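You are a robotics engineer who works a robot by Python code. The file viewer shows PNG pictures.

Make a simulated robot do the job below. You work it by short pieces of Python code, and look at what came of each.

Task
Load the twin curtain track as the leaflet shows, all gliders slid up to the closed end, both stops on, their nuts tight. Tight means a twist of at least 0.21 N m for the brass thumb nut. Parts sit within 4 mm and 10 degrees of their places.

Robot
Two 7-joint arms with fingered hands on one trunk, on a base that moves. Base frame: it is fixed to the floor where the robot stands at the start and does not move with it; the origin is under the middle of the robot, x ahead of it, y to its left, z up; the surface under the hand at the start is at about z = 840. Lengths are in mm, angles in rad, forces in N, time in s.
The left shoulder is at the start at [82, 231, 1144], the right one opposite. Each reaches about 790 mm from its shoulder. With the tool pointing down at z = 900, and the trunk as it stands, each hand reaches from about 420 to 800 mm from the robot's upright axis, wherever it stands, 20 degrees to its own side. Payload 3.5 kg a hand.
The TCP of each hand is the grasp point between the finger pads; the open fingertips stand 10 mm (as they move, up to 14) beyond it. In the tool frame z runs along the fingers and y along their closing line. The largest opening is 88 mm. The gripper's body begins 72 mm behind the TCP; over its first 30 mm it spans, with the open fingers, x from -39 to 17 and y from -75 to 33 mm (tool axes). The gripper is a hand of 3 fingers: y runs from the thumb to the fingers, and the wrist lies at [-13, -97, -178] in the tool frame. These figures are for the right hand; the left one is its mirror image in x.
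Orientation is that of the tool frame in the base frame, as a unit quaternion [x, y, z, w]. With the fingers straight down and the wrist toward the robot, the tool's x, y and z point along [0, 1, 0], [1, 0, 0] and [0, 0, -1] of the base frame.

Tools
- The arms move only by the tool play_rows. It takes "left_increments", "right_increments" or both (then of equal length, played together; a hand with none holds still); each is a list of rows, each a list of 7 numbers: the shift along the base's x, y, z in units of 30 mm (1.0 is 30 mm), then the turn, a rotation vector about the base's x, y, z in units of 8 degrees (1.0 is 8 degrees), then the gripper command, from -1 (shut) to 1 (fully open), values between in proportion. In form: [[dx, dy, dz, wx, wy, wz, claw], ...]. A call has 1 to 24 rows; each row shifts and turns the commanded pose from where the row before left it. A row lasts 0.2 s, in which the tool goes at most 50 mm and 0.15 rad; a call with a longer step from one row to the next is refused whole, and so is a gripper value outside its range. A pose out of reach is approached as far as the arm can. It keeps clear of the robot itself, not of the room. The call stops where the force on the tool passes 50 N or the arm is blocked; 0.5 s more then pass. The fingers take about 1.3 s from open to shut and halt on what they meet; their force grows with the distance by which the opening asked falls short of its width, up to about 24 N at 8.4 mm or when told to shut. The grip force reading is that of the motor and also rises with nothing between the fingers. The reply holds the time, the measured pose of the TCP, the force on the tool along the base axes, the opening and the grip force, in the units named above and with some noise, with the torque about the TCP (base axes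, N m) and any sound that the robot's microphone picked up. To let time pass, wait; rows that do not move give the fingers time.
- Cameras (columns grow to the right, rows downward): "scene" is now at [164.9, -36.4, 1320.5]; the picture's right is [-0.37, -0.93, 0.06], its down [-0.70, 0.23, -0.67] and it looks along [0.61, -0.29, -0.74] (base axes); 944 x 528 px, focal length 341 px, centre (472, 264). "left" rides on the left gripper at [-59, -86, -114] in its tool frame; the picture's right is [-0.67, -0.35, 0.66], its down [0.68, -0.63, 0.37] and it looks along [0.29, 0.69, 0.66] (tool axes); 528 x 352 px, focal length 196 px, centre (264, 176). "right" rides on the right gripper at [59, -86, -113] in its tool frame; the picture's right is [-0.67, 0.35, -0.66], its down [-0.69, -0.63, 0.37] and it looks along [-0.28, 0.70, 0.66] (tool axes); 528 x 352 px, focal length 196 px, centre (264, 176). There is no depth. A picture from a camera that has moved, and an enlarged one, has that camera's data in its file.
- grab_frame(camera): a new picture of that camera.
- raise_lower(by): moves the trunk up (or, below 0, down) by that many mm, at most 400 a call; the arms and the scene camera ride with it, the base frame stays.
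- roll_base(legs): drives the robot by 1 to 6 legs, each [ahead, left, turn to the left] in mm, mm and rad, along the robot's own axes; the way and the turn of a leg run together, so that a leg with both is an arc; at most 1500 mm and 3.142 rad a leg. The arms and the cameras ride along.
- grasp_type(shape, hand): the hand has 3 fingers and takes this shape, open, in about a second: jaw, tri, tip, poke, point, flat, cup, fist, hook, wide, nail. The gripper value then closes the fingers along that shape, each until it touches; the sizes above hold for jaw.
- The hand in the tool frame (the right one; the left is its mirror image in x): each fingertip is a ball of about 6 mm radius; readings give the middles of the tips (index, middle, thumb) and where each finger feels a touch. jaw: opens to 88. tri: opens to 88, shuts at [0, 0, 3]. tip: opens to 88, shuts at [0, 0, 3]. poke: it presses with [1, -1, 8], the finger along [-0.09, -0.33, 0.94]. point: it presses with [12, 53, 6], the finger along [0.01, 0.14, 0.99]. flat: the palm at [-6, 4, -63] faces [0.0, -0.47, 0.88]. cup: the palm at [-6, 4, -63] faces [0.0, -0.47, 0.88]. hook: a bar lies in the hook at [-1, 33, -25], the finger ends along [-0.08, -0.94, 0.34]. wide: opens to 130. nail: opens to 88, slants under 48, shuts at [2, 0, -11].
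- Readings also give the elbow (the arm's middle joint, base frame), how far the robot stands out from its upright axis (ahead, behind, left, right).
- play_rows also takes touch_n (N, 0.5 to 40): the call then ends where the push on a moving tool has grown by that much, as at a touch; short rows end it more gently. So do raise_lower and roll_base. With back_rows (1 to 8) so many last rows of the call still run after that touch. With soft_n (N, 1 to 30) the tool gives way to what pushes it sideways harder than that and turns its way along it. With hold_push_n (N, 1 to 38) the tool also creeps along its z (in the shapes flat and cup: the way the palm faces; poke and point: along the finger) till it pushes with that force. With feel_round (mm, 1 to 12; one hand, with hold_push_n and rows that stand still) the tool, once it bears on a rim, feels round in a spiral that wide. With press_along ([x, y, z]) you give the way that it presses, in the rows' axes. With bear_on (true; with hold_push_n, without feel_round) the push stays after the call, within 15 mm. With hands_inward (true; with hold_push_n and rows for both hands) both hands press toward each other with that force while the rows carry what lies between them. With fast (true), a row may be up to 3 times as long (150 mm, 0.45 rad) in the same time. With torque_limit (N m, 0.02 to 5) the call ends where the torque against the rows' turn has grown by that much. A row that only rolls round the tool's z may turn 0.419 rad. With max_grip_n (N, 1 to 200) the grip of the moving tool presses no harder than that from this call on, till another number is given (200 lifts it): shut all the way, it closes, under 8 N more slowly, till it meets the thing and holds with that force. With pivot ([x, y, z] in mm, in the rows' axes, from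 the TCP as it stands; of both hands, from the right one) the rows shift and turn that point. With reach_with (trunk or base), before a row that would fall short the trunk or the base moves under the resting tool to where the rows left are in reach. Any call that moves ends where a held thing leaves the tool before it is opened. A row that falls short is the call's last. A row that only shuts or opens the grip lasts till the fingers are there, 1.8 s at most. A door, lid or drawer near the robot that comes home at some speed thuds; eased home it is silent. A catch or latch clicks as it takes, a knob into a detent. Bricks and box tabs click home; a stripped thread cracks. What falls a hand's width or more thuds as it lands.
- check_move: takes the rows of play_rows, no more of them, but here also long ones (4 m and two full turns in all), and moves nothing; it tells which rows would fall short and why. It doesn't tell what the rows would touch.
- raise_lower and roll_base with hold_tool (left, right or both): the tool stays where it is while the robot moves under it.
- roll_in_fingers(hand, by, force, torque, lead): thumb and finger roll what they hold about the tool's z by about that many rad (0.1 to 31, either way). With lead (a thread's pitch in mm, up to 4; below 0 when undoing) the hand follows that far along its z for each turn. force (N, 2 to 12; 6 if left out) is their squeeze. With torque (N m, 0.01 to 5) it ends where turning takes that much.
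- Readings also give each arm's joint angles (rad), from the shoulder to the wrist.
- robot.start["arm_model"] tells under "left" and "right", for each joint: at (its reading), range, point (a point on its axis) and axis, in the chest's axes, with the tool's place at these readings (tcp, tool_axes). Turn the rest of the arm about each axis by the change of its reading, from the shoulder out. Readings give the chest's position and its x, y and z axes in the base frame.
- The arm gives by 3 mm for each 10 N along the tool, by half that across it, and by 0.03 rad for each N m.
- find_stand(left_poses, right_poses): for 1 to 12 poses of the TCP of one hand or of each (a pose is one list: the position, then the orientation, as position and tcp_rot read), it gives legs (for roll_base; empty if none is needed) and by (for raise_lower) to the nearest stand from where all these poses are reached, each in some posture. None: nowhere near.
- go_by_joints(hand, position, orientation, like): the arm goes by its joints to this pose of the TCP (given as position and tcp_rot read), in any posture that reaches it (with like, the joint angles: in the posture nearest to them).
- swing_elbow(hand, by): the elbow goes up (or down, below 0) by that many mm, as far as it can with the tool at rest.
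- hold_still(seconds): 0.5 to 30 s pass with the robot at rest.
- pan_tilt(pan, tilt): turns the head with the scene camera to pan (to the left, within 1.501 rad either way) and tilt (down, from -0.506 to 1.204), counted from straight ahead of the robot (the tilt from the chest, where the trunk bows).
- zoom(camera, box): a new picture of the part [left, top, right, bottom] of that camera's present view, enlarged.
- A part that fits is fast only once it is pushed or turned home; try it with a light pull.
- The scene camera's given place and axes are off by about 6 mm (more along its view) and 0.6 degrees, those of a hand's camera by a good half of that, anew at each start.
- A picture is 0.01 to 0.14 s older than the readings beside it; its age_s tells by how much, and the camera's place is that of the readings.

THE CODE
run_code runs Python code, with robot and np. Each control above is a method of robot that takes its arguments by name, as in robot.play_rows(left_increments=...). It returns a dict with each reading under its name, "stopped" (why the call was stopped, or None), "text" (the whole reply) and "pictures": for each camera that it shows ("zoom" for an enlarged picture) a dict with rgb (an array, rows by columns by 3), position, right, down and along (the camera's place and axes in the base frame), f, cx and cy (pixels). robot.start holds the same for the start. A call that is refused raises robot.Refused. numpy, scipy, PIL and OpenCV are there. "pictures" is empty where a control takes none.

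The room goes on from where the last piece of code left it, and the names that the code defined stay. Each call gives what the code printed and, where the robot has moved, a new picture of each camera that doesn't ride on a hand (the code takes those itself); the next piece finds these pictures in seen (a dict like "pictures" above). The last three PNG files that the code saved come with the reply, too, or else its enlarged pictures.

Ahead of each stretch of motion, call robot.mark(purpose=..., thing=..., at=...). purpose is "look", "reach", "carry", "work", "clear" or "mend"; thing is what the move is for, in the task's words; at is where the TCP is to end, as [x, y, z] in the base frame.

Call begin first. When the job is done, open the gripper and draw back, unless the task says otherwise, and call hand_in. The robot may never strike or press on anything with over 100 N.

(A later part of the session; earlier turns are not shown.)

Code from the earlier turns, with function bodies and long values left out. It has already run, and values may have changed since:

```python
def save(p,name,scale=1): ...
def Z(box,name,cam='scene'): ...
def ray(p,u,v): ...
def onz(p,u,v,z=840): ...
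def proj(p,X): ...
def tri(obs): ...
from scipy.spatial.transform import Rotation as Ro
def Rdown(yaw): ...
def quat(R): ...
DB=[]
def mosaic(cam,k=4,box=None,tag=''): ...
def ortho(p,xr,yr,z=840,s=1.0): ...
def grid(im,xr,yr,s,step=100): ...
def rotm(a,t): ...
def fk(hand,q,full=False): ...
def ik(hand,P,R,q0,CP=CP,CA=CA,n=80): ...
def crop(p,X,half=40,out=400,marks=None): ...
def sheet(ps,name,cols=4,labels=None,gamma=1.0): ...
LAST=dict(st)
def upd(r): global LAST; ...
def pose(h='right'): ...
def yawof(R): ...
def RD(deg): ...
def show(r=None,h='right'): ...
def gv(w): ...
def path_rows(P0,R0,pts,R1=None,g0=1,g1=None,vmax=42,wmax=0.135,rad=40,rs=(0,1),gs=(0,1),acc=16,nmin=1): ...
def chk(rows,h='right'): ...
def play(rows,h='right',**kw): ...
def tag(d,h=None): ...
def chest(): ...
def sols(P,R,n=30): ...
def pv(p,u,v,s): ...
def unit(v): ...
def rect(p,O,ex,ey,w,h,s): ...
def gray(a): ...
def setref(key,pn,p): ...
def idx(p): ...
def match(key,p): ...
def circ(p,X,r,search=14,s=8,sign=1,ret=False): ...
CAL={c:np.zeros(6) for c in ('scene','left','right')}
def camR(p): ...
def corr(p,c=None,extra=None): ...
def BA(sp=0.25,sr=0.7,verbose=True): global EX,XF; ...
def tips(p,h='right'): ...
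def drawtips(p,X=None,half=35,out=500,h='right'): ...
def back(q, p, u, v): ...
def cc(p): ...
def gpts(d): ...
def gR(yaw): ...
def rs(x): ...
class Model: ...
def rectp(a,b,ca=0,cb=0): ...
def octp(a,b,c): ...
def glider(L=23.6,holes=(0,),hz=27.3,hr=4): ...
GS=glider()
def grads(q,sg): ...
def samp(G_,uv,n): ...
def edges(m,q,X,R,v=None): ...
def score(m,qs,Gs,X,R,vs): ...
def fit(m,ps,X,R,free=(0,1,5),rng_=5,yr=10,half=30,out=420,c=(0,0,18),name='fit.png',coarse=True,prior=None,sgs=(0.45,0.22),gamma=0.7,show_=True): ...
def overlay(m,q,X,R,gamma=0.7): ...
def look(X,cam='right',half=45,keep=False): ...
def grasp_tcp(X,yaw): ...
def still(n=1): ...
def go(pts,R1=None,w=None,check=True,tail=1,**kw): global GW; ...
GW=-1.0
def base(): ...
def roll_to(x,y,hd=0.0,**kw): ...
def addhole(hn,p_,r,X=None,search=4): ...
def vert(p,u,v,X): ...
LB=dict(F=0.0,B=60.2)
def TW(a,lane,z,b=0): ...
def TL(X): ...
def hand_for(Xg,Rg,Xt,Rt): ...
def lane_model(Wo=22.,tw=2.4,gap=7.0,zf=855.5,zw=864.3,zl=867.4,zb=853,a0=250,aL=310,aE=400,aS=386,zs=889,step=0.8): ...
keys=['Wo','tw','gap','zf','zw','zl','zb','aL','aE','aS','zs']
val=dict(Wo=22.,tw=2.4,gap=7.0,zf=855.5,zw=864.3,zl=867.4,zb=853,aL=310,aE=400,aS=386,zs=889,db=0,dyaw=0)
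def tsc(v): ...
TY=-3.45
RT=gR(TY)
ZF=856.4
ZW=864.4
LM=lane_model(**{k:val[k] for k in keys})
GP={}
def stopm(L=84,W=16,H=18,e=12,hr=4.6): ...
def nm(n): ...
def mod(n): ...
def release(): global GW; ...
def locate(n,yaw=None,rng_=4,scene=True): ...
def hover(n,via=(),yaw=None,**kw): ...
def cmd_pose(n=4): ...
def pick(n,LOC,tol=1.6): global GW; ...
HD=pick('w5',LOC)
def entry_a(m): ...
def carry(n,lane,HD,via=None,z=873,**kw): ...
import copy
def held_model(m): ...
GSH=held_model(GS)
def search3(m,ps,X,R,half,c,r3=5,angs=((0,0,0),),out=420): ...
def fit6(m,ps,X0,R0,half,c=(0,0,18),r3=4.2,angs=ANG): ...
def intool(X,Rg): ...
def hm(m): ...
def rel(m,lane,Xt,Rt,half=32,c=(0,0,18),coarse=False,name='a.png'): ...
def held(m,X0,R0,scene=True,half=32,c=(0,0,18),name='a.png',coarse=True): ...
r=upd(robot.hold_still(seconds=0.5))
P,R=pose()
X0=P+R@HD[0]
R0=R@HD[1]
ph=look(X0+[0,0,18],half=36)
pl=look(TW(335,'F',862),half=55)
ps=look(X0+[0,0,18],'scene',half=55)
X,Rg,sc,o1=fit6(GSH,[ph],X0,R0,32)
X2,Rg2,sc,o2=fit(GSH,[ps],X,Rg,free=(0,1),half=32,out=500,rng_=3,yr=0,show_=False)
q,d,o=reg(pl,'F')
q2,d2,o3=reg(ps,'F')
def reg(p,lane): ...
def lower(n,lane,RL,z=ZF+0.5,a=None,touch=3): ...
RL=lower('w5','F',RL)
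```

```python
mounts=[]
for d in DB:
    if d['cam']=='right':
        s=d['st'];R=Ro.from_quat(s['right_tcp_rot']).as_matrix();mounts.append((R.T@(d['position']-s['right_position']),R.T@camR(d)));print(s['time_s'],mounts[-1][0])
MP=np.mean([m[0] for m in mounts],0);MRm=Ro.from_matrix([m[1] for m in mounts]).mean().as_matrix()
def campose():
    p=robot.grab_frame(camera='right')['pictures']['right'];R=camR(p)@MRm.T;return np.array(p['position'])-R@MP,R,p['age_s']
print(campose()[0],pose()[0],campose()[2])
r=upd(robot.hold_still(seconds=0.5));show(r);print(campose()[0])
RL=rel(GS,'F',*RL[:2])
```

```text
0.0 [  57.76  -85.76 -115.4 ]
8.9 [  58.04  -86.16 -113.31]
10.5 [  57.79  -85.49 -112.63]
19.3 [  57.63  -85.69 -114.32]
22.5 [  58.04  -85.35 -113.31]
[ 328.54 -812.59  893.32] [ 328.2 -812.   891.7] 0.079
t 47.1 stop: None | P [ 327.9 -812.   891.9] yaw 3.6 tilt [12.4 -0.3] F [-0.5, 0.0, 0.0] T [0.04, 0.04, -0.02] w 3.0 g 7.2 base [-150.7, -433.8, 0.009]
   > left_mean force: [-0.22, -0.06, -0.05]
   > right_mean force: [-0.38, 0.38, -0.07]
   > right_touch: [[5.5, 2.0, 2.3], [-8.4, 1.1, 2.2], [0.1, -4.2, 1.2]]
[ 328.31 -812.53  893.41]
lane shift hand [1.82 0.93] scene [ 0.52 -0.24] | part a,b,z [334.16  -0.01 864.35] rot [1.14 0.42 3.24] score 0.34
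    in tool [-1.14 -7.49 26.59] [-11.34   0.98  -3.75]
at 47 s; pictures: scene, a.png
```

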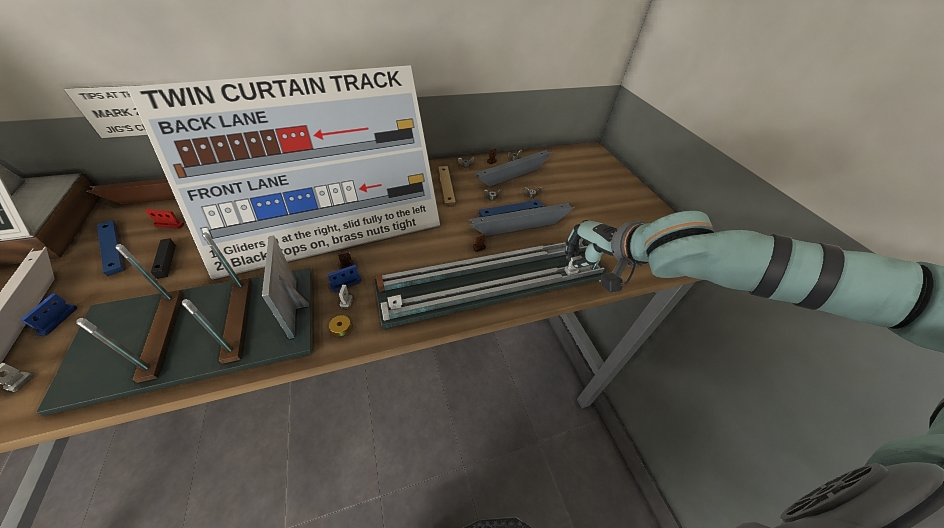

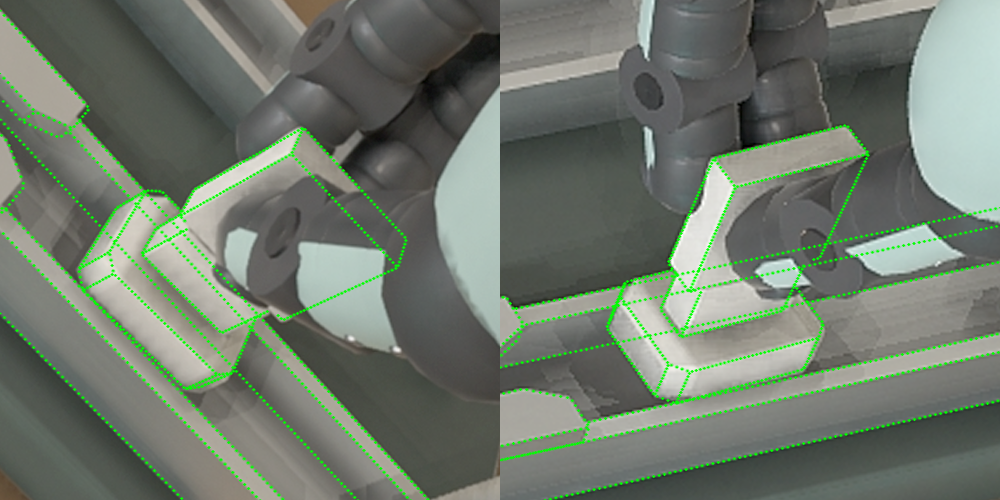

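```python
ml=[]
for d in DB:
    if d['cam']=='left':
        s=d['st'];R=Ro.from_quat(s['left_tcp_rot']).as_matrix();ml.append((R.T@(d['position']-s['left_position']),R.T@camR(d)));print(ml[-1][0])
for d in DB:
    if d['cam']=='right':
        s=d['st'];R=Ro.from_quat(s['right_tcp_rot']).as_matrix();Rc=camR(d)@MRm.T
        CP_,CA_=np.array(s['chest position']),np.array(s['chest axes']).T;pf,Tf=fk('right',s['right_joint angles'])
        print(s['time_s'],'cam-reading',d['position']-Rc@MP-s['right_position'],'rot mrad',Ro.from_matrix(Rc@R.T).as_rotvec()*1000,'fk-reading',CP_+CA_@pf-s['right_position'])
for d in DB: d.setdefault('pos0',d['position'].copy())
CAL0=copy.deepcopy(CAL)
print('given');BA(sp=1.0,sr=1.5);print(EX)
for d in DB:
    if d['cam']=='right': d['position']=np.array(d['st']['right_position'])+camR(d)@MRm.T@MP
print('from readings');BA(sp=1.0,sr=1.5);print(EX);print([d['cam'] for d in DB])
```

```text
[ -59.88  -85.42 -111.93]
[ -59.33  -86.57 -114.37]
0.0 cam-reading [-0.21 -0.05  1.48] rot mrad [0.13 1.4  0.29] fk-reading [-2.98  2.17  3.77]
8.9 cam-reading [-0.13  0.51 -0.52] rot mrad [0.09 0.68 2.2 ] fk-reading [-1.75  1.78  2.11]
10.5 cam-reading [ 0.43 -0.16 -1.08] rot mrad [-0.26 -1.72  1.17] fk-reading [-2.    2.72  2.31]
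19.3 cam-reading [-0.18 -0.26  0.43] rot mrad [ 0.33  0.87 -0.97] fk-reading [-3.31  0.7   1.69]
22.5 cam-reading [ 0.36 -0.15 -0.28] rot mrad [-0.68 -1.28 -2.79] fk-reading [-0.44  0.16  1.92]
given
scene [-3.61  0.4  -4.27  6.56 -1.24 -2.89] +- [1.09 1.15 1.19 1.98 1.71 1.65]
left [-2.3   1.57 -3.13 -2.76  0.97  4.57] +- [1.   1.   1.13 1.68 1.79 1.72]
right [-0.6   0.94  3.67 -0.6  -5.73  1.12] +- [0.71 0.72 0.95 1.71 1.59 1.41]
median resid 0.021711100737381583 per picture rms [0.36 0.3  0.43 0.48 0.2  0.37] known [-0.2   0.35 -1.03 -0.41 -0.01 -0.31 -0.01 -0.05  0.46  0.14 -0.05 -0.58]
blue1 [599.92 -53.46 850.54]
blue2 [715.33 -17.23 850.43]
stop1 [ 562.58 -130.64  858.65]
ch1 [611.36  37.14 880.45]
nut1 [433.23 112.72 856.23]
nut2 [ 349.53 -404.08  857.15]
[[-0.14  0.18 -0.05  0.03  0.03 -0.1 ]
 [-0.94  0.32 -0.74  0.76  0.2   0.47]
 [ 0.01  0.4   0.27  0.11  0.06 -0.4 ]
 [ 0.36  0.07  0.48 -1.14 -0.06  0.18]
 [-0.39 -0.63  0.47 -0.14 -0.45  0.88]
 [-0.01  0.07 -0.78  0.31 -0.38 -0.38]
 [-0.13  0.02  0.13 -0.07 -0.08 -0.07]
 [-0.03 -0.17 -0.19  0.34 -0.01  0.04]
 [ 0.24  0.39  0.34 -0.36 -0.03  0.05]
 [ 0.    0.    0.    0.    0.    0.  ]]
from readings
scene [-3.48  0.52 -4.07  6.66 -2.   -2.39] +- [1.09 1.15 1.19 1.98 1.71 1.65]
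left [-2.16  1.54 -3.4  -2.67  0.17  4.86] +- [1.   1.   1.13 1.68 1.79 1.72]
right [-0.63  1.03  3.45 -0.06 -6.18  1.7 ] +- [0.71 0.72 0.95 1.71 1.59 1.41]
median resid 0.02127489250135922 per picture rms [0.47 0.23 0.34 0.46 0.34 0.36] known [-0.31  0.31 -1.16 -0.48  0.13 -0.25  0.14  0.01  0.67 -0.05 -0.11 -0.53]
blue1 [599.72 -53.25 851.  ]
blue2 [715.01 -17.02 851.01]
stop1 [ 562.41 -130.39  859.03]
ch1 [611.13  37.27 880.97]
nut1 [433.14 112.8  856.7 ]
nut2 [ 349.57 -403.65  857.17]
[[-0.03  0.16 -0.18  0.11  0.04 -0.04]
 [-0.88  0.47 -0.66  0.67  0.1   0.51]
 [ 0.65  0.11 -0.52  0.49  0.42 -0.32]
 [ 0.34 -0.08  0.38 -1.05 -0.08  0.17]
 [-0.79 -0.32  0.41 -0.34 -0.73  0.88]
 [-0.36  0.09  0.09  0.15 -0.65 -0.38]
 [-0.06 -0.01  0.12 -0.01 -0.03 -0.05]
 [-0.19 -0.11 -0.05  0.2  -0.1  -0.02]
 [ 0.34  0.37  0.3  -0.31  0.09  0.06]
 [ 0.    0.    0.    0.    0.    0.  ]]
['scene', 'left', 'right', 'left', 'right', 'right', 'scene', 'scene', 'right', 'right']
at 47 s; pictures: none, as the robot has not moved
```

```python
for d in DB:
    if d['cam']=='right': d['position']=(d['position']+d['pos0'])/2
BA(sp=0.6,sr=1.0,verbose=False);print(CAL)
def icp(m,ps,X,R,free=(0,1,2,3,4,5),half=32,c=(0,0,18),out=640,rs=(1.0,0.7,0.5,0.4,0.4),occ=None,pri=None):
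    X=np.array(X,float);c=np.array(c,float);qs=[crop(p,X+R@c,half,out) for p in ps];ppm=out/2/half;Gs=[grads(q,0.16*ppm) for q in qs];free=list(free)
    for r in rs:
        A=[];b=[];w=[]
        for q,G_ in zip(qs,Gs):
            v=m.vis(R.T@(q['position']-X))
            if occ is not None:
                om,oX,oR=occ;o2=copy.copy(om);o2.P=(X+m.P@R.T-oX)@oR;v&=o2.vis(oR.T@(q['position']-oX))
            uv,n,v,l=edges(m,q,X,R,v);ts=np.linspace(-r*ppm,r*ppm,21)
            a,bb=samp(G_,uv[None]+ts[:,None,None]*n[None],n[None]);S=a-0.7*bb;j=S.argmax(0);k=np.arange(len(j));ok=(j>0)&(j<20)&(S[j,k]>0.004);jj=j.clip(1,19)
            d=ts[jj]+(ts[1]-ts[0])*0.5*(S[jj-1,k]-S[jj+1,k])/(S[jj-1,k]-2*S[jj,k]+S[jj+1,k]-1e-9)
            J=[]
            for i in range(6):
                e=np.zeros(6);e[i]=0.01;R2=R@Ro.from_rotvec(e[3:]/15).as_matrix();X2=X+R@c+R@e[:3]-R2@c
                J.append(((proj(q,X2+m.P[v]@R2.T)-uv)*n).sum(1)/0.01)
            A.append(np.array(J).T[ok]/ppm);b.append(d[ok]/ppm);w.append((np.clip(S[j,k]/0.03,0,1)*np.clip(l/ppm/0.1,0,1))[ok])
        A=np.vstack(A)[:,free];b=np.concatenate(b);w0=np.concatenate(w);x=np.zeros(len(free))
        for it in range(6):
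            w=w0/(1+((b-A@x)/(0.3*r))**2);x=np.linalg.solve(A.T@(A*w[:,None])+0.05*np.eye(len(free)),A.T@(w*b))
        e=np.zeros(6);e[free]=x;R2=R@Ro.from_rotvec(e[3:]/15).as_matrix();X=X+R@c+R@e[:3]-R2@c;R=R2
    return X,R,np.sqrt((w*(b-A@x)**2).sum()/w.sum()),[overlay(m,crop(p,X+R@c,half,500),X,R) for p in ps]
def reg(p,lane):
    X0=TW(0,lane,0);X,R,sc,ov=fit(LM,[p],X0,RT,free=(0,1),half=55,out=800,c=(340,0,862),coarse=True,rng_=4.2,yr=0,sgs=(0.4,),show_=False)
    X,R,rms,ov=icp(LM,[p],X,RT,free=(0,1),half=55,c=(340,0,862),out=900,rs=(0.7,0.5))
    q=dict(p);q['position']=p['position']-(X-X0);return q,RT.T@(X-X0),ov[0]
def rel(m,lane,Xt,Rt,half=32,c=(0,0,18),coarse=False,name='a.png'):
    global PS
    P,R=pose();X0=P+R@Xt;R0=R@Rt;Xc=X0+R0@np.array(c);ps=[];ds=[]
    for cam in ('right','scene'):
        pl=look(TW(335,lane,862),cam,half=55);q,d,o=reg(pl,lane);ds.append(d[:2])
        pg=look(Xc,cam,half=half+4) if cam=='right' else dict(pl);pg['position']=pg['position']-RT@d;ps.append(pg)
    PS=ps;X,Rg,sc,ov=fit6(hm(m),ps,X0,R0,half,c)
    X,Rg,rms,ov=icp(hm(m),ps,X,Rg,half=half,c=c,occ=(LM,TW(0,lane,0),RT))
    sheet([overlay(LM,o,TW(0,lane,0),RT,1) for o in ov],name,2)
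    L=TL(X)-[0,LB[lane],0];rv=np.degrees(Ro.from_matrix(RT.T@Rg).as_rotvec())
    print('lane shift hand',ds[0],'scene',ds[1],'| part a,b,z',L,'rot',rv,'score %.2f rms %.2f'%(sc,rms))
    Xt,Rt=intool(X,Rg);return Xt,Rt,L,rv
RL=rel(GS,'F',*RL[:2])
for ps_ in ([PS[0]],[PS[1]]):
    X,Rg,rms,_=icp(GSH,ps_,TW(RL[2][0],'F',RL[2][2],RL[2][1]),pose()[1]@RL[1],free=(0,1,3,4,5),occ=(LM,TW(0,'F',0),RT));print(TL(X),np.degrees(Ro.from_matrix(RT.T@Rg).as_rotvec()),rms)
```

```text
{'scene': array([-3.51,  0.34, -4.33,  6.13, -2.01, -2.3 ]), 'left': array([-2.56,  1.59, -3.57, -3.09,  0.54,  5.52]), 'right': array([-0.62,  1.01,  3.43, -0.65, -6.63,  1.69])}
lane shift hand [1.64 1.25] scene [0.19 0.18] | part a,b,z [334.04   0.05 864.44] rot [1.42 0.69 3.45] score 0.35 rms 0.11
    in tool [-1.03 -7.4  26.51] [-11.04   1.24  -3.57]
[334.03   0.21 864.44] [1.77 0.64 3.57] 0.10442523941277419
[334.15  -0.18 864.43] [1.05 0.59 2.73] 0.11174206232305398
at 47 s; pictures: a.png
```

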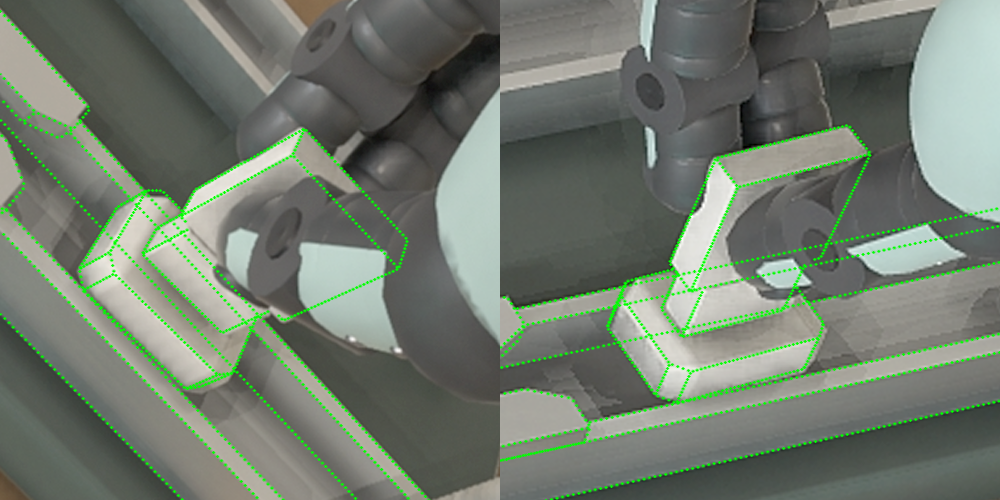

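```python
P,R=pose();Xg=P+R@RL[0]
Rc=Ro.from_rotvec(RT@np.radians([-0.6,-0.5,-2.5])).as_matrix();Rh=Rc@R
Th=Xg+RT@[0,-0.1,ZF+0.5-RL[2][2]]-Rh@RL[0]
go([np.r_[Th[:2],P[2]-0.3],Th],Rh,acc=1.5,vmax=3,rad=0.3,rs=(0,0.3),touch_n=5,tail=1)
RL=rel(GS,'F',*RL[:2])
```

```text
t 48.2 stop: None | P [ 326.6 -811.   885.5] yaw 1.0 tilt [12.2 -1.3] F [-0.1, -0.8, 0.3] T [0.02, -0.02, 0.0] w 3.0 g 7.4 base [-150.7, -433.7, 0.009]
   > right_touch: [[4.8, 2.3, 2.3], [-8.4, 0.8, 2.2], [0.5, -3.8, 1.5]]
   > right joints allow a turn about the tool's z of: [1.222, -0.349]
   err [-1.58  0.84  1.17] rows 4 elbow [-45.5, -975.6, 1093.6]
lane shift hand [0.42 0.49] scene [0.21 0.26] | part a,b,z [333.49  -0.12 858.06] rot [2.51 0.91 1.79] score 0.26 rms 0.11
    in tool [-1.35 -6.09 26.8 ] [-9.74  2.01 -2.58]
at 48 s; pictures: scene, a.png
```

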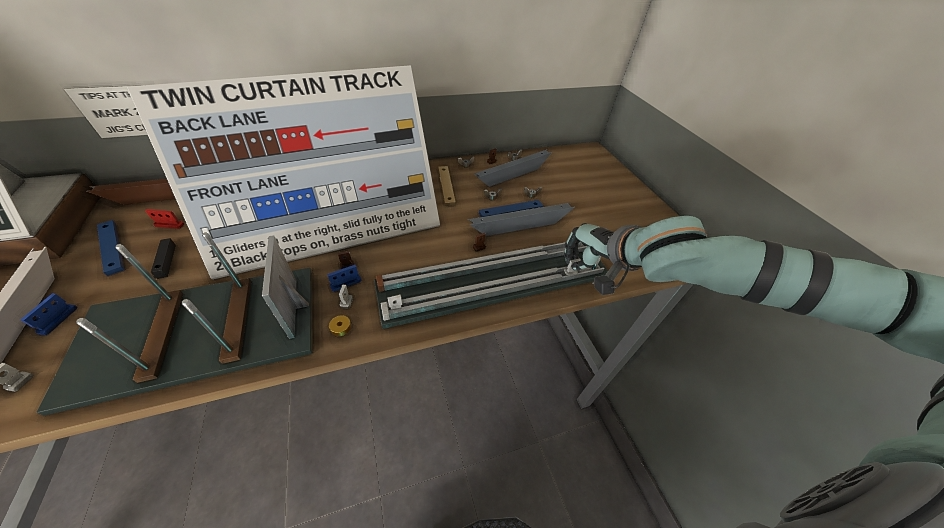

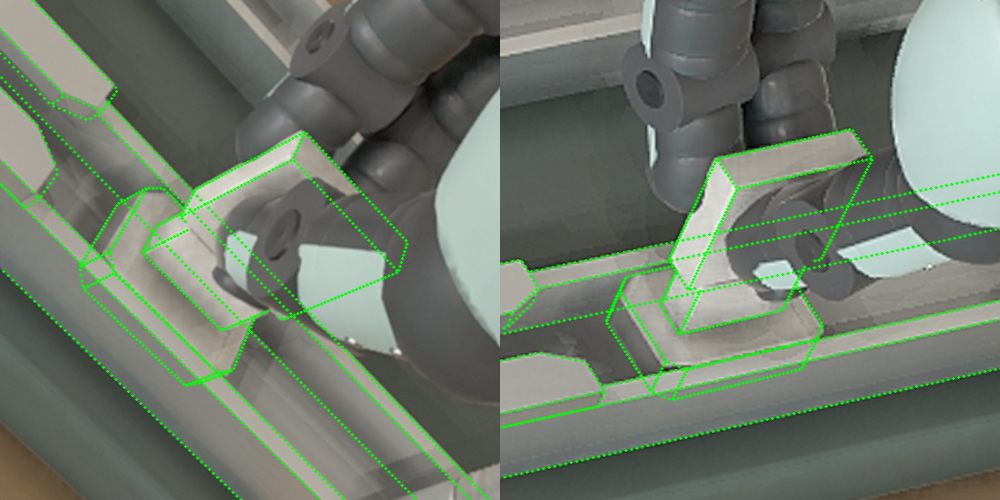

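```python
FILL=dict(F=24.0,B=0.0)
def slide(n,lane,RL):
    m=mod(n);Lg=24. if m is GS else 52.;P,R=pose();a0=RL[2][0]
    robot.mark(purpose='work',thing='slide the '+nm(n)+' to the closed end',at=(P+RT@[FILL[lane]+Lg/2-a0,0,0]).tolist())
    db=-RL[2][1]+np.radians(RL[3][0])*25*0.7;dz=ZF+0.3-RL[2][2];d1=-(a0+Lg/2-310)-2 if m is GS else -(a0-Lg/2-310)-26
    r=go([P+RT@[-4,db,dz],P+RT@[d1,db,dz]],None,acc=3,vmax=5,rad=2,touch_n=6,tail=0)
    if r['stopped']: return False
    return slide2(n,lane,P+RT@[FILL[lane]+Lg/2-a0,db,dz+0.3])
def slide2(n,lane,Pe):
    Lg=24. if mod(n) is GS else 52.;P,R=pose()
    r=go([Pe+RT@[7,0,0]],None,acc=10,vmax=28,tail=0)
    if r['stopped']: return False
    P,R=pose();r=go([P+RT@[-13,0,0]],None,acc=3,vmax=3,touch_n=3,tail=0)
    P,R=pose();print('end vs expected',RT.T@(P-Pe))
    p=look(P-[0,0,12],half=45);save(crop(p,P-[0,10*-1,12],45,500),'a.png')
    FILL[lane]+=Lg;return True
slide('w5','F',RL)
```

```text
t 50.4 stop: stopped in row 8 (right hand): the force on the tool changed by as much as was asked; the commanded pose now lies on the row's line, as far along as the tool got | P [ 330.5 -786.1  886. ] yaw 1.1 tilt [12.  -1.3] F [-1.7, -2.3, 4.8] T [-0.04, 0.03, 0.01] w 1.5 g 7.0 base [-150.7, -433.7, 0.009]
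   > right_touch: [[4.9, 2.4, 2.9], [-9.2, -0.1, 1.9], [-0.8, -4.6, 4.3]]
   > right joints allow a turn about the tool's z of: [1.047, -0.524]
   > stopped in row 8 (right hand): the force on the tool changed by as much as was asked; the commanded pose now lies on the row's line, as far along as the tool got
   err [  0.76 -12.47   1.86] rows 10 elbow [-29.4, -968.5, 1075.0]
at 50 s; pictures: scene
```

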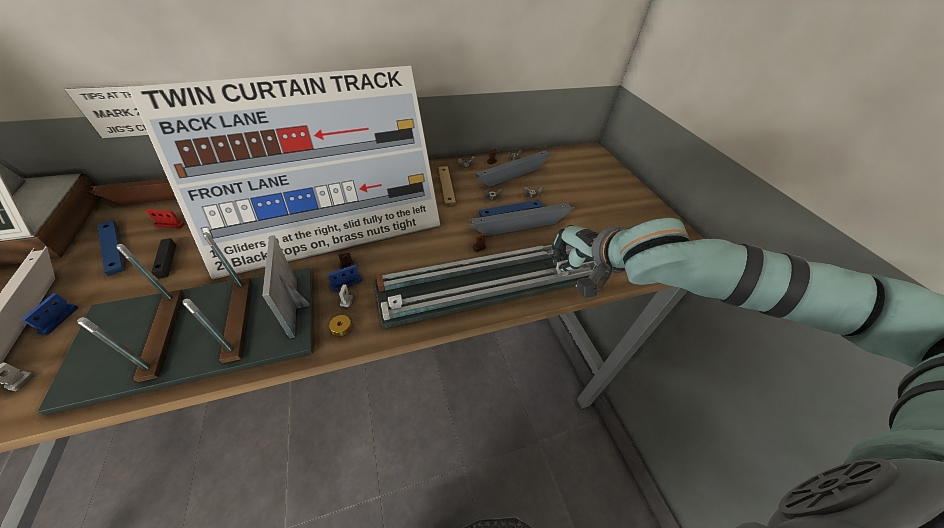

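```python
RL=rel(GS,'F',*RL[:2])
P,R=pose();sheet([crop(p_,P-[0,0,14],28,700) for p_ in PS],'b.png',2)
```

```text
lane shift hand [0.47 0.54] scene [0.23 0.13] | part a,b,z [315.05   0.12 859.11] rot [  0.51 -10.33  -2.37] score 0.27 rms 0.10
    in tool [-7.82 -8.52 25.89] [-12.02  -9.54  -5.67]
at 50 s; pictures: a.png, b.png
```

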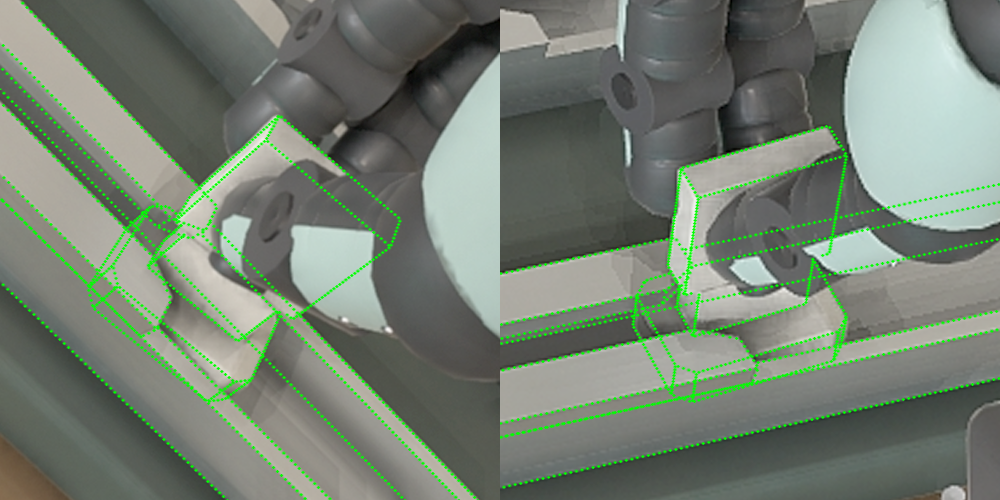

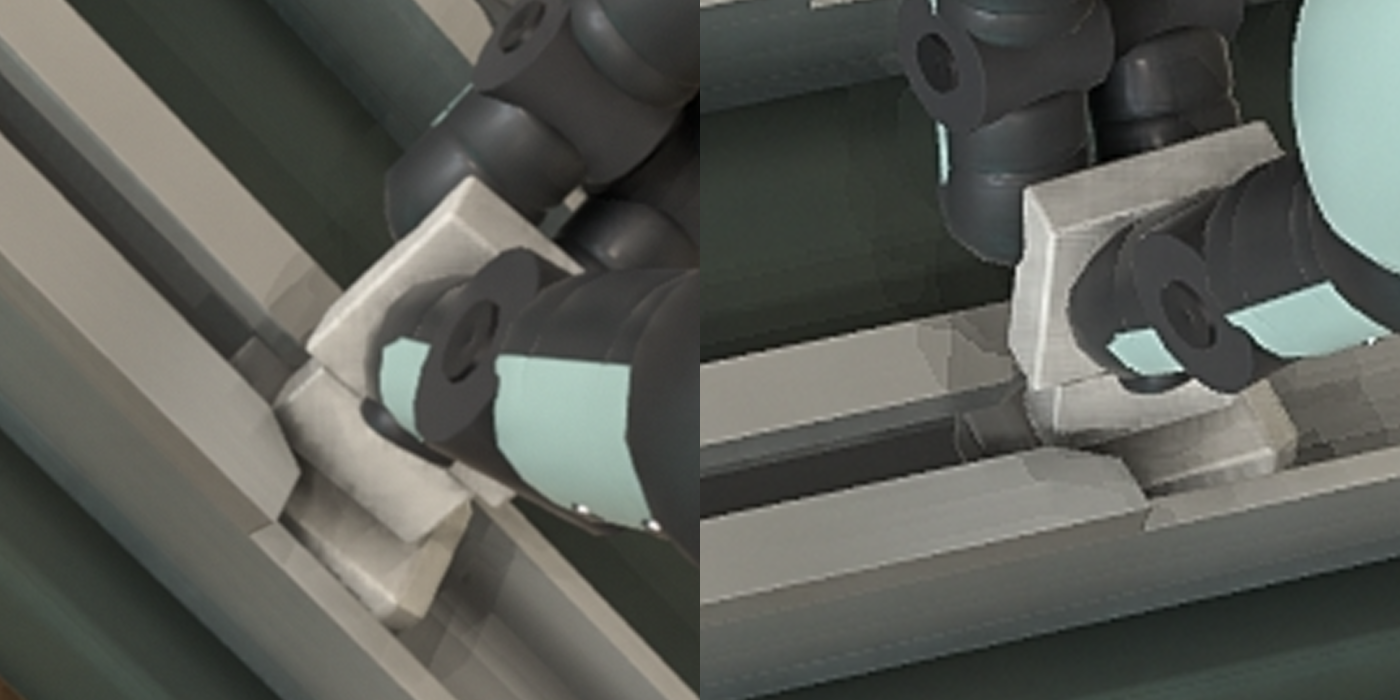

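```python
robot.mark(purpose='mend',thing='white glider wedged at the lips',at=pose()[0].tolist())
release();print(LAST['right_fingertips'])
P,R=pose();Xt0=R.T@(TW(315,'F',857)-P);RL=rel(GS,'F',Xt0,R.T@RT)
QQ=[crop(p_,P+[0,0,5],32,800) for p_ in (look(P+[0,0,5],half=34),look(P+[0,0,5],'scene',half=34))];sheet(QQ,'b.png',2,gamma=0.6)
```

```text
t 52.3 stop: None | P [ 330.7 -786.4  886. ] yaw 1.0 tilt [12.  -1.1] F [0.1, -0.4, 0.6] T [-0.01, -0.01, -0.02] w 18.6 g 0.0 base [-150.6, -433.7, 0.009]
   > left_mean force: [0.12, -0.06, 0.04]
   > right_mean force: [-0.73, -0.54, 1.17]
   > right joints allow a turn about the tool's z of: [1.047, -0.524]
[[4.7, 14.0, 3.1], [-9.6, 14.5, 3.1], [-0.2, -17.0, 2.1]]
lane shift hand [0.46 0.47] scene [3.66 0.21] | part a,b,z [311.2   -0.15 856.78] rot [-0.5   0.9  -0.55] score 0.20 rms 0.10
    in tool [-3.7  -9.15 28.01] [-12.6    1.71  -4.88]
at 52 s; pictures: scene, a.png, b.png
```

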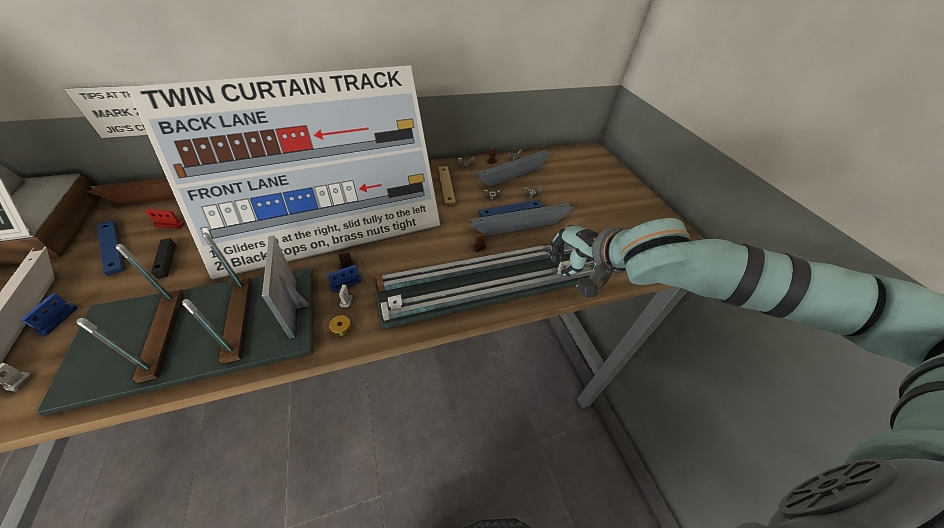

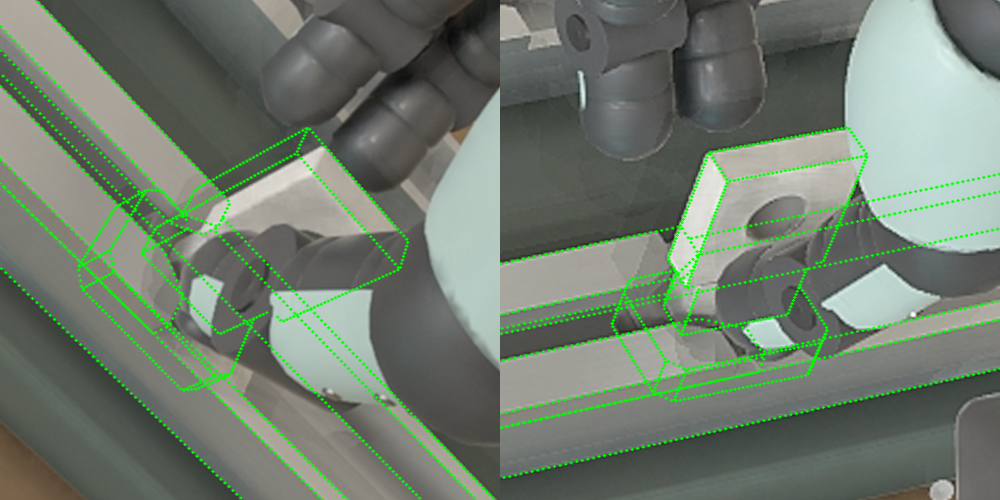

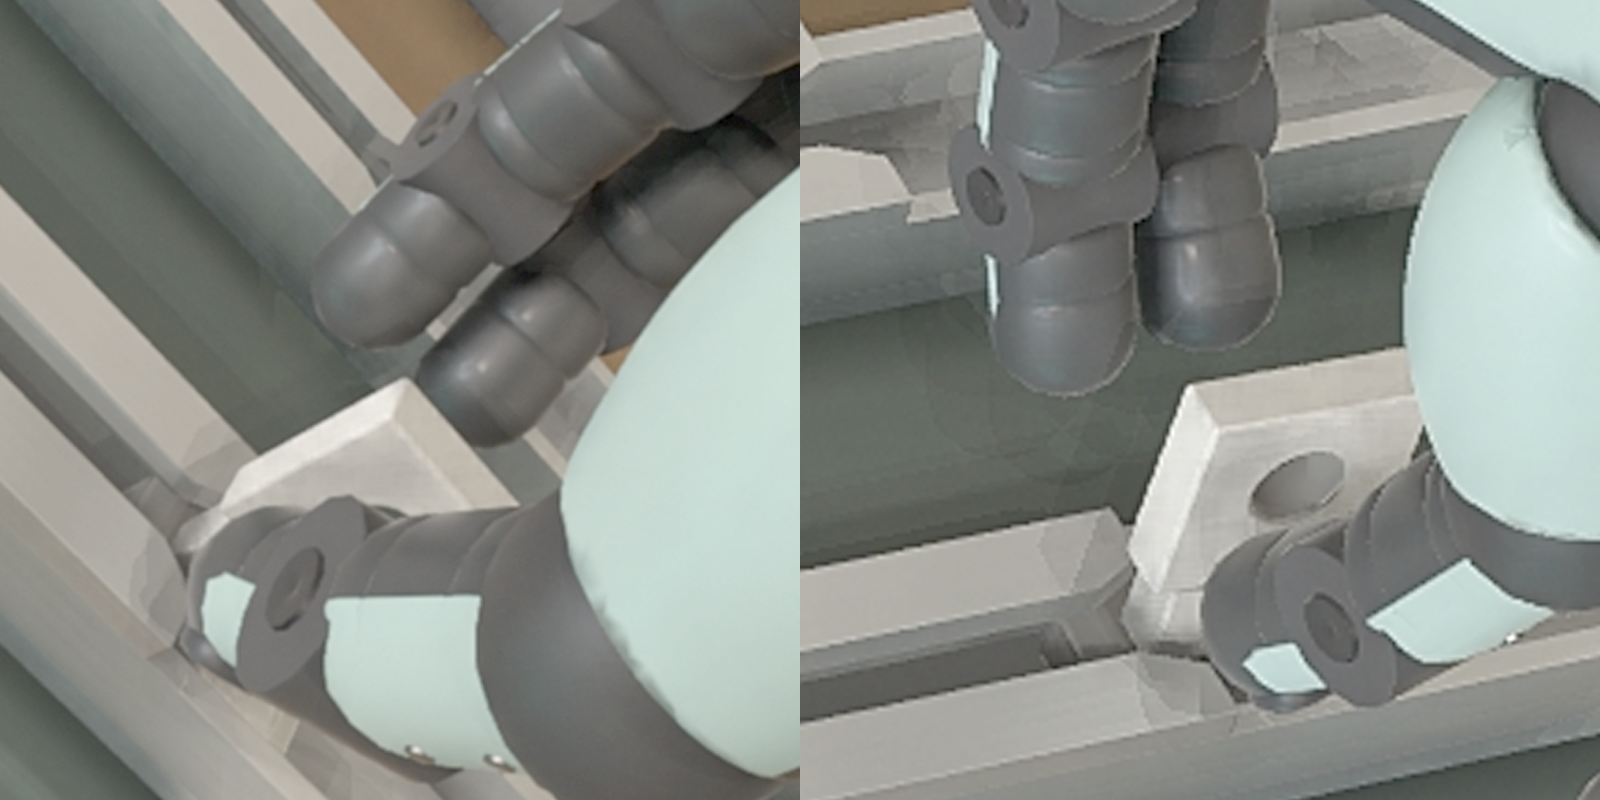

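```python
P,R=pose()
def ontool(q,u,v,x):
    o,d=ray(q,u,v);o=R.T@(o-P);d=R.T@d;return o+d*(x-o[0])/d[0]
for x in (11,13,15): print(x,ontool(QQ[0],436,124,x),ontool(QQ[1],188,195,x),'| thumb',ontool(QQ[0],296,587,x-4),ontool(QQ[1],530,625,x-4))
print('ball',ontool(QQ[0],375,285,5),ontool(QQ[1],265,325,5))
X,Rg,sc,ov=fit(GS,[PS[0]],TW(314.6,'F',857),RT,free=(0,),rng_=2,yr=0);print(TL(X))
```

```text
11 [ 11.    20.79 -10.2 ] [ 11.    20.98 -10.31] | thumb [  7.   -25.34 -16.53] [  7.   -24.98 -16.24]
13 [ 13.    16.17 -14.64] [ 13.    19.44 -13.53] | thumb [  9.   -27.72 -20.35] [  9.   -26.2  -19.38]
15 [ 15.    11.55 -19.08] [ 15.    17.9  -16.74] | thumb [ 11.   -30.11 -24.18] [ 11.   -27.42 -22.51]
ball [ 5.   10.82 -1.55] [ 5.   12.29 -1.16]
[314.74   0.1  857.  ]
at 52 s; pictures: fit.png
```

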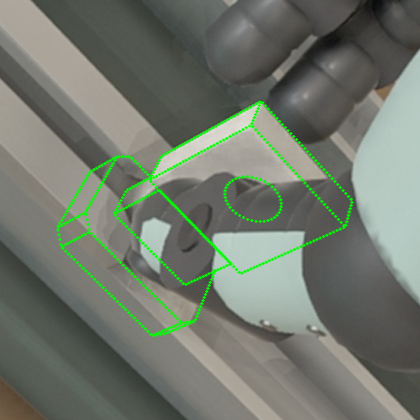

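```python
ZF=856.9
IDX=np.array([4.8,14.2,3.0])
RP=Ro.from_rotvec(RT@np.radians([0,5,0])).as_matrix()@RD(TY);print(RP[:,2])
def push_tcp(a,lane,err,z=878.5): return TW(a,lane,z,0.3)-RP@IDX+err
def behind(n,lane,ag,err):
    """from the open pinch round the tab to the index tip behind it, then in under the lips"""
    m=mod(n);h=9.9 if m is GS else 23.9;P,R=pose()
    T1=push_tcp(ag+h+6+4,lane,err);T0=P+RT@[TL(T1)[0]-TL(P)[0],0,0]
    go([T0,T1],RP,acc=8,vmax=12,rad=5,rs=(0.25,1),tail=1)
    P,R=pose();p=look(P+[0,8,-8],half=40);q=crop(p,P+[0,8,-8],38,500);return q
# reading error of the hand here, from the lane seen by its camera
def hand_err(lane):
    q,d,o=reg(look(TW(335,lane,862),half=55),lane);Pc=campose()[0];return pose()[0]-(Pc-RT@d)
err=hand_err('F');print(err)
robot.mark(purpose='work',thing='slide the white glider to the closed end',at=push_tcp(24+21.9+6,'F',0).tolist())
q=behind('w5','F',314.7,err*0.5);save(q,'a.png');print(TL(pose()[0]+pose()[1]@LAST['right_fingertips'][0]))
```

```text
[ 0.01  0.09 -1.  ]
[ 0.66 -0.13 -0.67]
t 53.9 stop: None | P [ 310.9 -819.1  878.2] yaw -3.2 tilt [0.3 5.2] F [0.2, 0.7, -0.4] T [0.0, -0.02, 0.0] w 17.4 g 0.2 base [-150.7, -433.7, 0.009]
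   > right joints allow a turn about the tool's z of: [1.222, -2.094]
   err [-1.67 -0.67 -2.54] rows 6 elbow [-37.3, -977.2, 1127.8]
[335.45  -1.21 875.54]
at 54 s; pictures: scene, a.png
```

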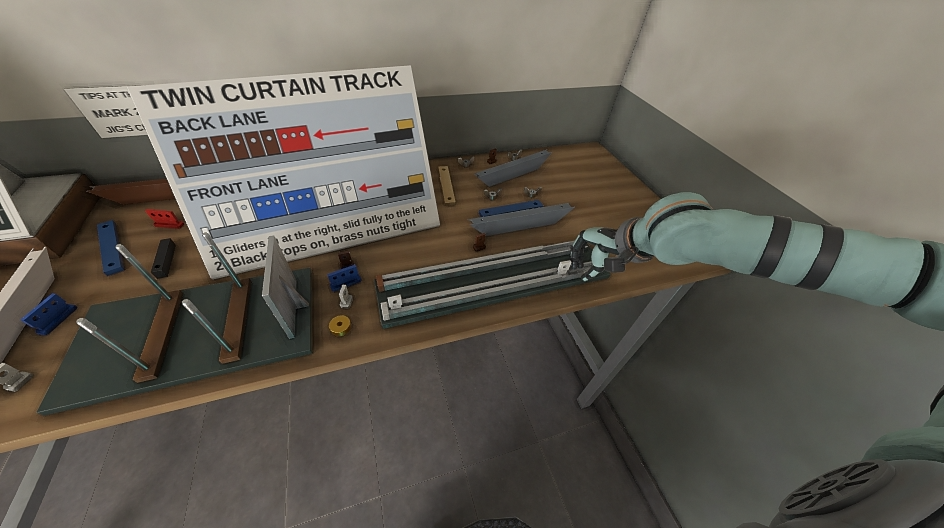

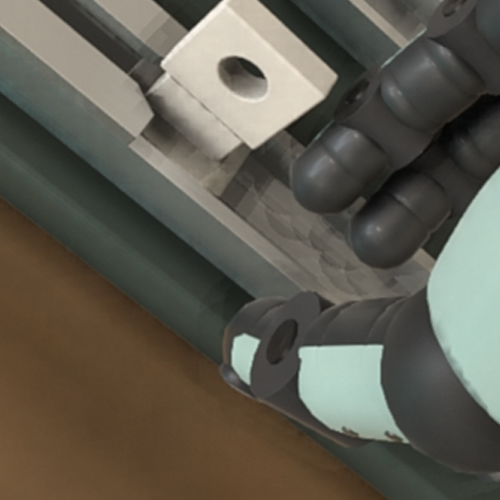

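```python
def both_lanes(a0=200):
    m=lane_model(**{k:val[k] for k in keys},a0=a0,step=1.0);m2=copy.copy(m)
    m2.P=np.r_[m.P,m.P+[0,60.2,0]];m2.T=np.r_[m.T,m.T]
    m2.planes=m.planes+[pl+np.c_[np.zeros((len(pl),3)),pl[:,1]*60.2] for pl in m.planes];return m2
LM2=both_lanes()
def true_pose(show_=False):
    p=look(TW(325,'F',862,30),half=85);X0=TW(0,'F',0)
    X,R,sc,ov=fit(LM2,[p],X0,RT,free=(0,1),half=85,out=900,c=(330,30,862),coarse=True,rng_=3.5,yr=0,sgs=(0.5,),show_=False)
    X,R,rms,ov=icp(LM2,[p],X,RT,free=(0,1,2),half=85,c=(330,30,862),out=1300,rs=(1.0,0.8,0.6,0.5))
    if show_:sheet(ov,'a.png',1)
    return campose()[0]-(X-X0),rms
V,rms=true_pose(True);C=cmd_pose();M=pose()[0];K=campose()[0]
print('V',V,rms,'C-V',C-V,'M-V',M-V,'K-V',K-V)
```

```text
V [ 311.08 -818.76  878.62] 0.1508261773589685 C-V [ 0.89 -0.35 -0.31] M-V [-0.18 -0.34 -0.42] K-V [0.24 0.56 0.15]
at 54 s; pictures: scene, a.png
```

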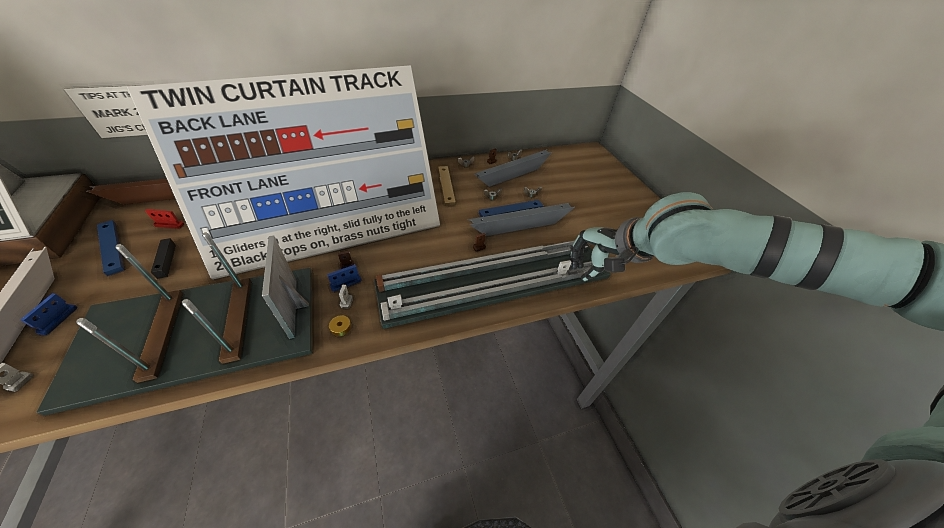

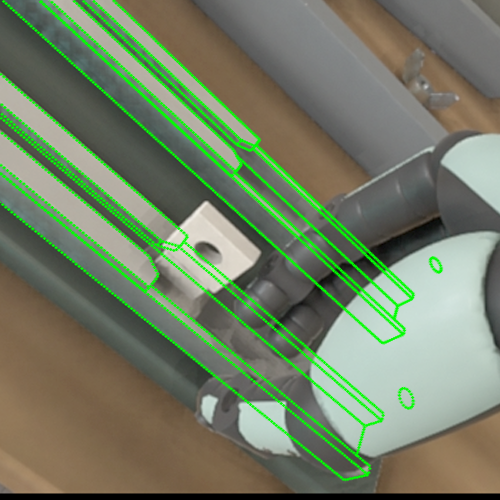

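```python
CMD=C.copy()
def play(rows,h='right',**kw):
    global CMD
    rows=[[float(x) for x in r] for r in rows]
    for i in range(0,len(rows),24):
        r=upd(robot.play_rows(**{h+'_increments':rows[i:i+24]},**kw))
        if r['stopped']:break
    if h=='right':
        if r['stopped'] or CMD is None or any(k in kw for k in('soft_n','hold_push_n','pivot','reach_with')): CMD=None
        else: CMD=CMD+np.array(rows)[:,:3].sum(0)*30
    show(r,h);return r
def cmd():
    global CMD
    if CMD is None or np.linalg.norm(CMD-pose()[0])>5: CMD=cmd_pose(3)
    return CMD.copy()
def go(pts,R1=None,w=None,check=True,tail=1,frm=None,**kw):
    global GW
    pk={k:kw.pop(k) for k in list(kw) if k in('vmax','wmax','rad','rs','gs','acc','nmin')}
    P,R=pose();P=cmd() if frm is None else frm;g1=GW if w is None else gv(w)
    if np.ndim(pts)==1:pts=[pts]
    rows=path_rows(P,R,pts,R1,g0=GW,g1=g1,**pk)
    if check:
        tx=chk(rows[:24])
        if 'every row is in reach' not in tx: print('NOT MOVED:',tx);raise RuntimeError('reach')
    GW=g1
    r=play(rows+still(tail),**kw);print('   err',np.array(r['right_position'])-pts[-1],'rows',len(rows),'elbow',r['right_elbow']);return r
def show(r=None,h='right'):
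    r=r or LAST;P=np.array(r[h+'_position']);R=Ro.from_quat(r[h+'_tcp_rot']).as_matrix()
    print('t',r['time_s'],'stop:',(r['stopped'] or '-')[:90],'| P',P,'yaw %.1f'%yawof(R),'tilt',np.degrees(R[:2,2]).round(1),'F',r[h+'_ft_force'],'w',r[h+'_width'],'g',r[h+'_grasp_force'])
    known=('time_s','_position','_tcp_rot','_ft_force','_wrist_torque','_width','_grasp_force','_shape','_fingertips','_joint angles','_elbow','trunk travel','robot x','stands out','chest ','head pan','left_mean','joints allow')
    for l in r['text'].split('\n'):
        if not any(k in l.split(':')[0] for k in known) and l.strip() and l!=r['stopped']: print('   >',l)
def push_home(n,lane,ag):
    m=mod(n);h=9.9 if m is GS else 23.9;Lg=24. if m is GS else 52.
    ae=FILL[lane]+Lg/2+h+6
    robot.mark(purpose='work',thing='slide the '+nm(n)+' to the closed end',at=push_tcp(ae,lane,0).tolist())
    if ag>299:
        a1=push_tcp(298+h+6,lane,0);P=cmd()
        r=go([np.r_[(a1+RT@[TL(P)[0]-TL(a1)[0]-3,0,0])],a1],RP,acc=5,vmax=5,rad=2,touch_n=4,tail=0)
        if r['stopped']: return False
    r=go([push_tcp(ae+5,lane,0)],RP,acc=8,vmax=26,tail=0)
    if r['stopped']: return False
    r=go([push_tcp(ae-6,lane,0)],RP,acc=3,vmax=3,touch_n=2.5,tail=0)
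    P,R=pose();print('ball at',TL(P+R@IDX),'expected',ae)
    FILL[lane]+=Lg
    X=TW(FILL[lane]-Lg/2-8,lane,875);save(crop(look(X,half=50),X,48,500),'a.png');return True
push_home('w5','F',314.7)
```

```text
t 55.4 stop: - | P [ 312.6 -797.9  881.3] yaw -3.2 tilt [0.1 4.5] F [-0.7, -0.8, 0.1] w 17.4 g 0.0
   err [-0.88 -0.2   0.23] rows 6 elbow [-23.9, -973.3, 1111.0]
t 58.8 stop: - | P [ 330.  -541.1  881. ] yaw -3.9 tilt [0.3 5.3] F [-0.2, 0.7, -0.6] w 17.4 g 0.0
   err [ 1.05  0.06 -0.07] rows 14 elbow [150.8, -832.3, 993.5]
t 60.5 stop: stopped in row 5 (right hand): the force on the tool changed by as much as was asked; the  | P [ 328.7 -533.4  880.3] yaw -3.6 tilt [0.3 5.2] F [0.0, -2.4, 1.2] w 16.3 g 0.0
   > right_touch: [[9.1, 14.9, 3.0], -, -]
   err [-0.91 -3.22 -0.77] rows 5 elbow [153.5, -824.8, 989.8]
ball at [ 49.19  -0.4  877.75] expected 51.9
at 61 s; pictures: scene, a.png
```

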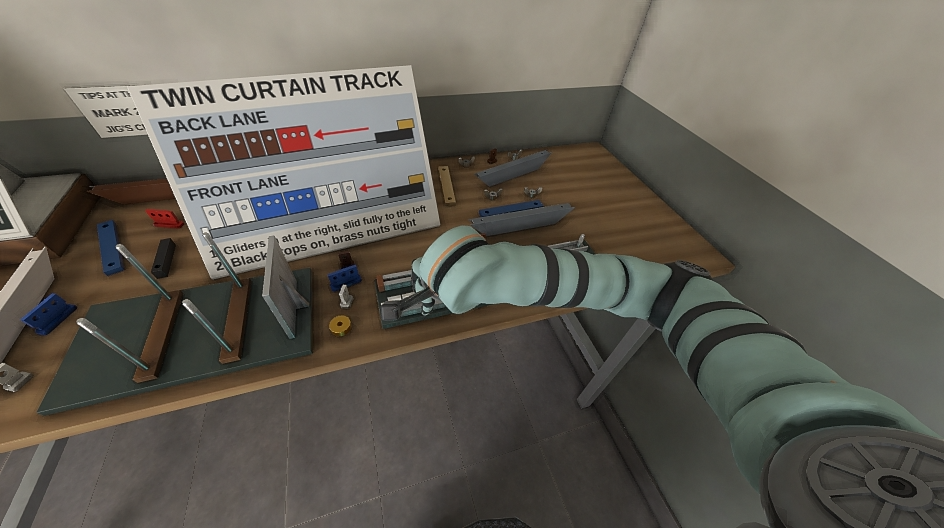

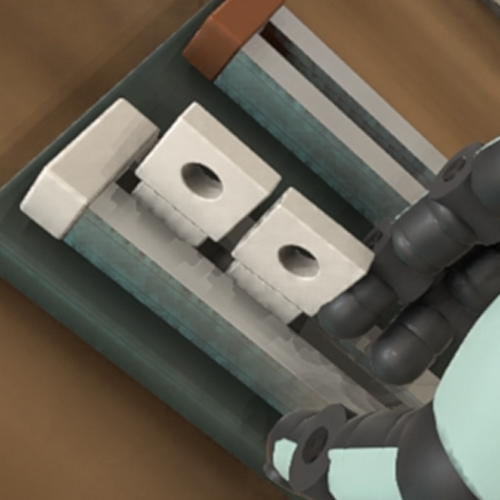

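```python
def off_track(h=50):
    P=cmd();return [P+RT@[6,0,6],P+RT@[6,0,h]]
GP['w6']=(GP['w6'][0],65.4);T=grasp_tcp(*GP['w6'])
LOC=hover('w6',via=off_track()+[T+[-5,-5,60]],rad=25,rs=(0.25,0.95),vmax=30,acc=10)
print(LAST['right_joint angles'])
```

```text
t 64.2 stop: - | P [ 399.  -416.4  895.4] yaw 65.5 tilt [0.2 0.1] F [0.1, 0.0, 0.4] w 16.3 g 0.0
   err [ 0.73  0.74 -1.1 ] rows 16 elbow [201.2, -732.6, 996.6]
w6 hand  [ 399.15 -417.02  841.  ] 66.1 0.34 moved [-0.04  0.98]
w6 scene [ 399.48 -418.44  841.  ] 65.7 0.42
[1.176, 0.483, -0.728, 1.525, 1.557, -1.494, 0.305]
at 64 s; pictures: scene, a.png
```

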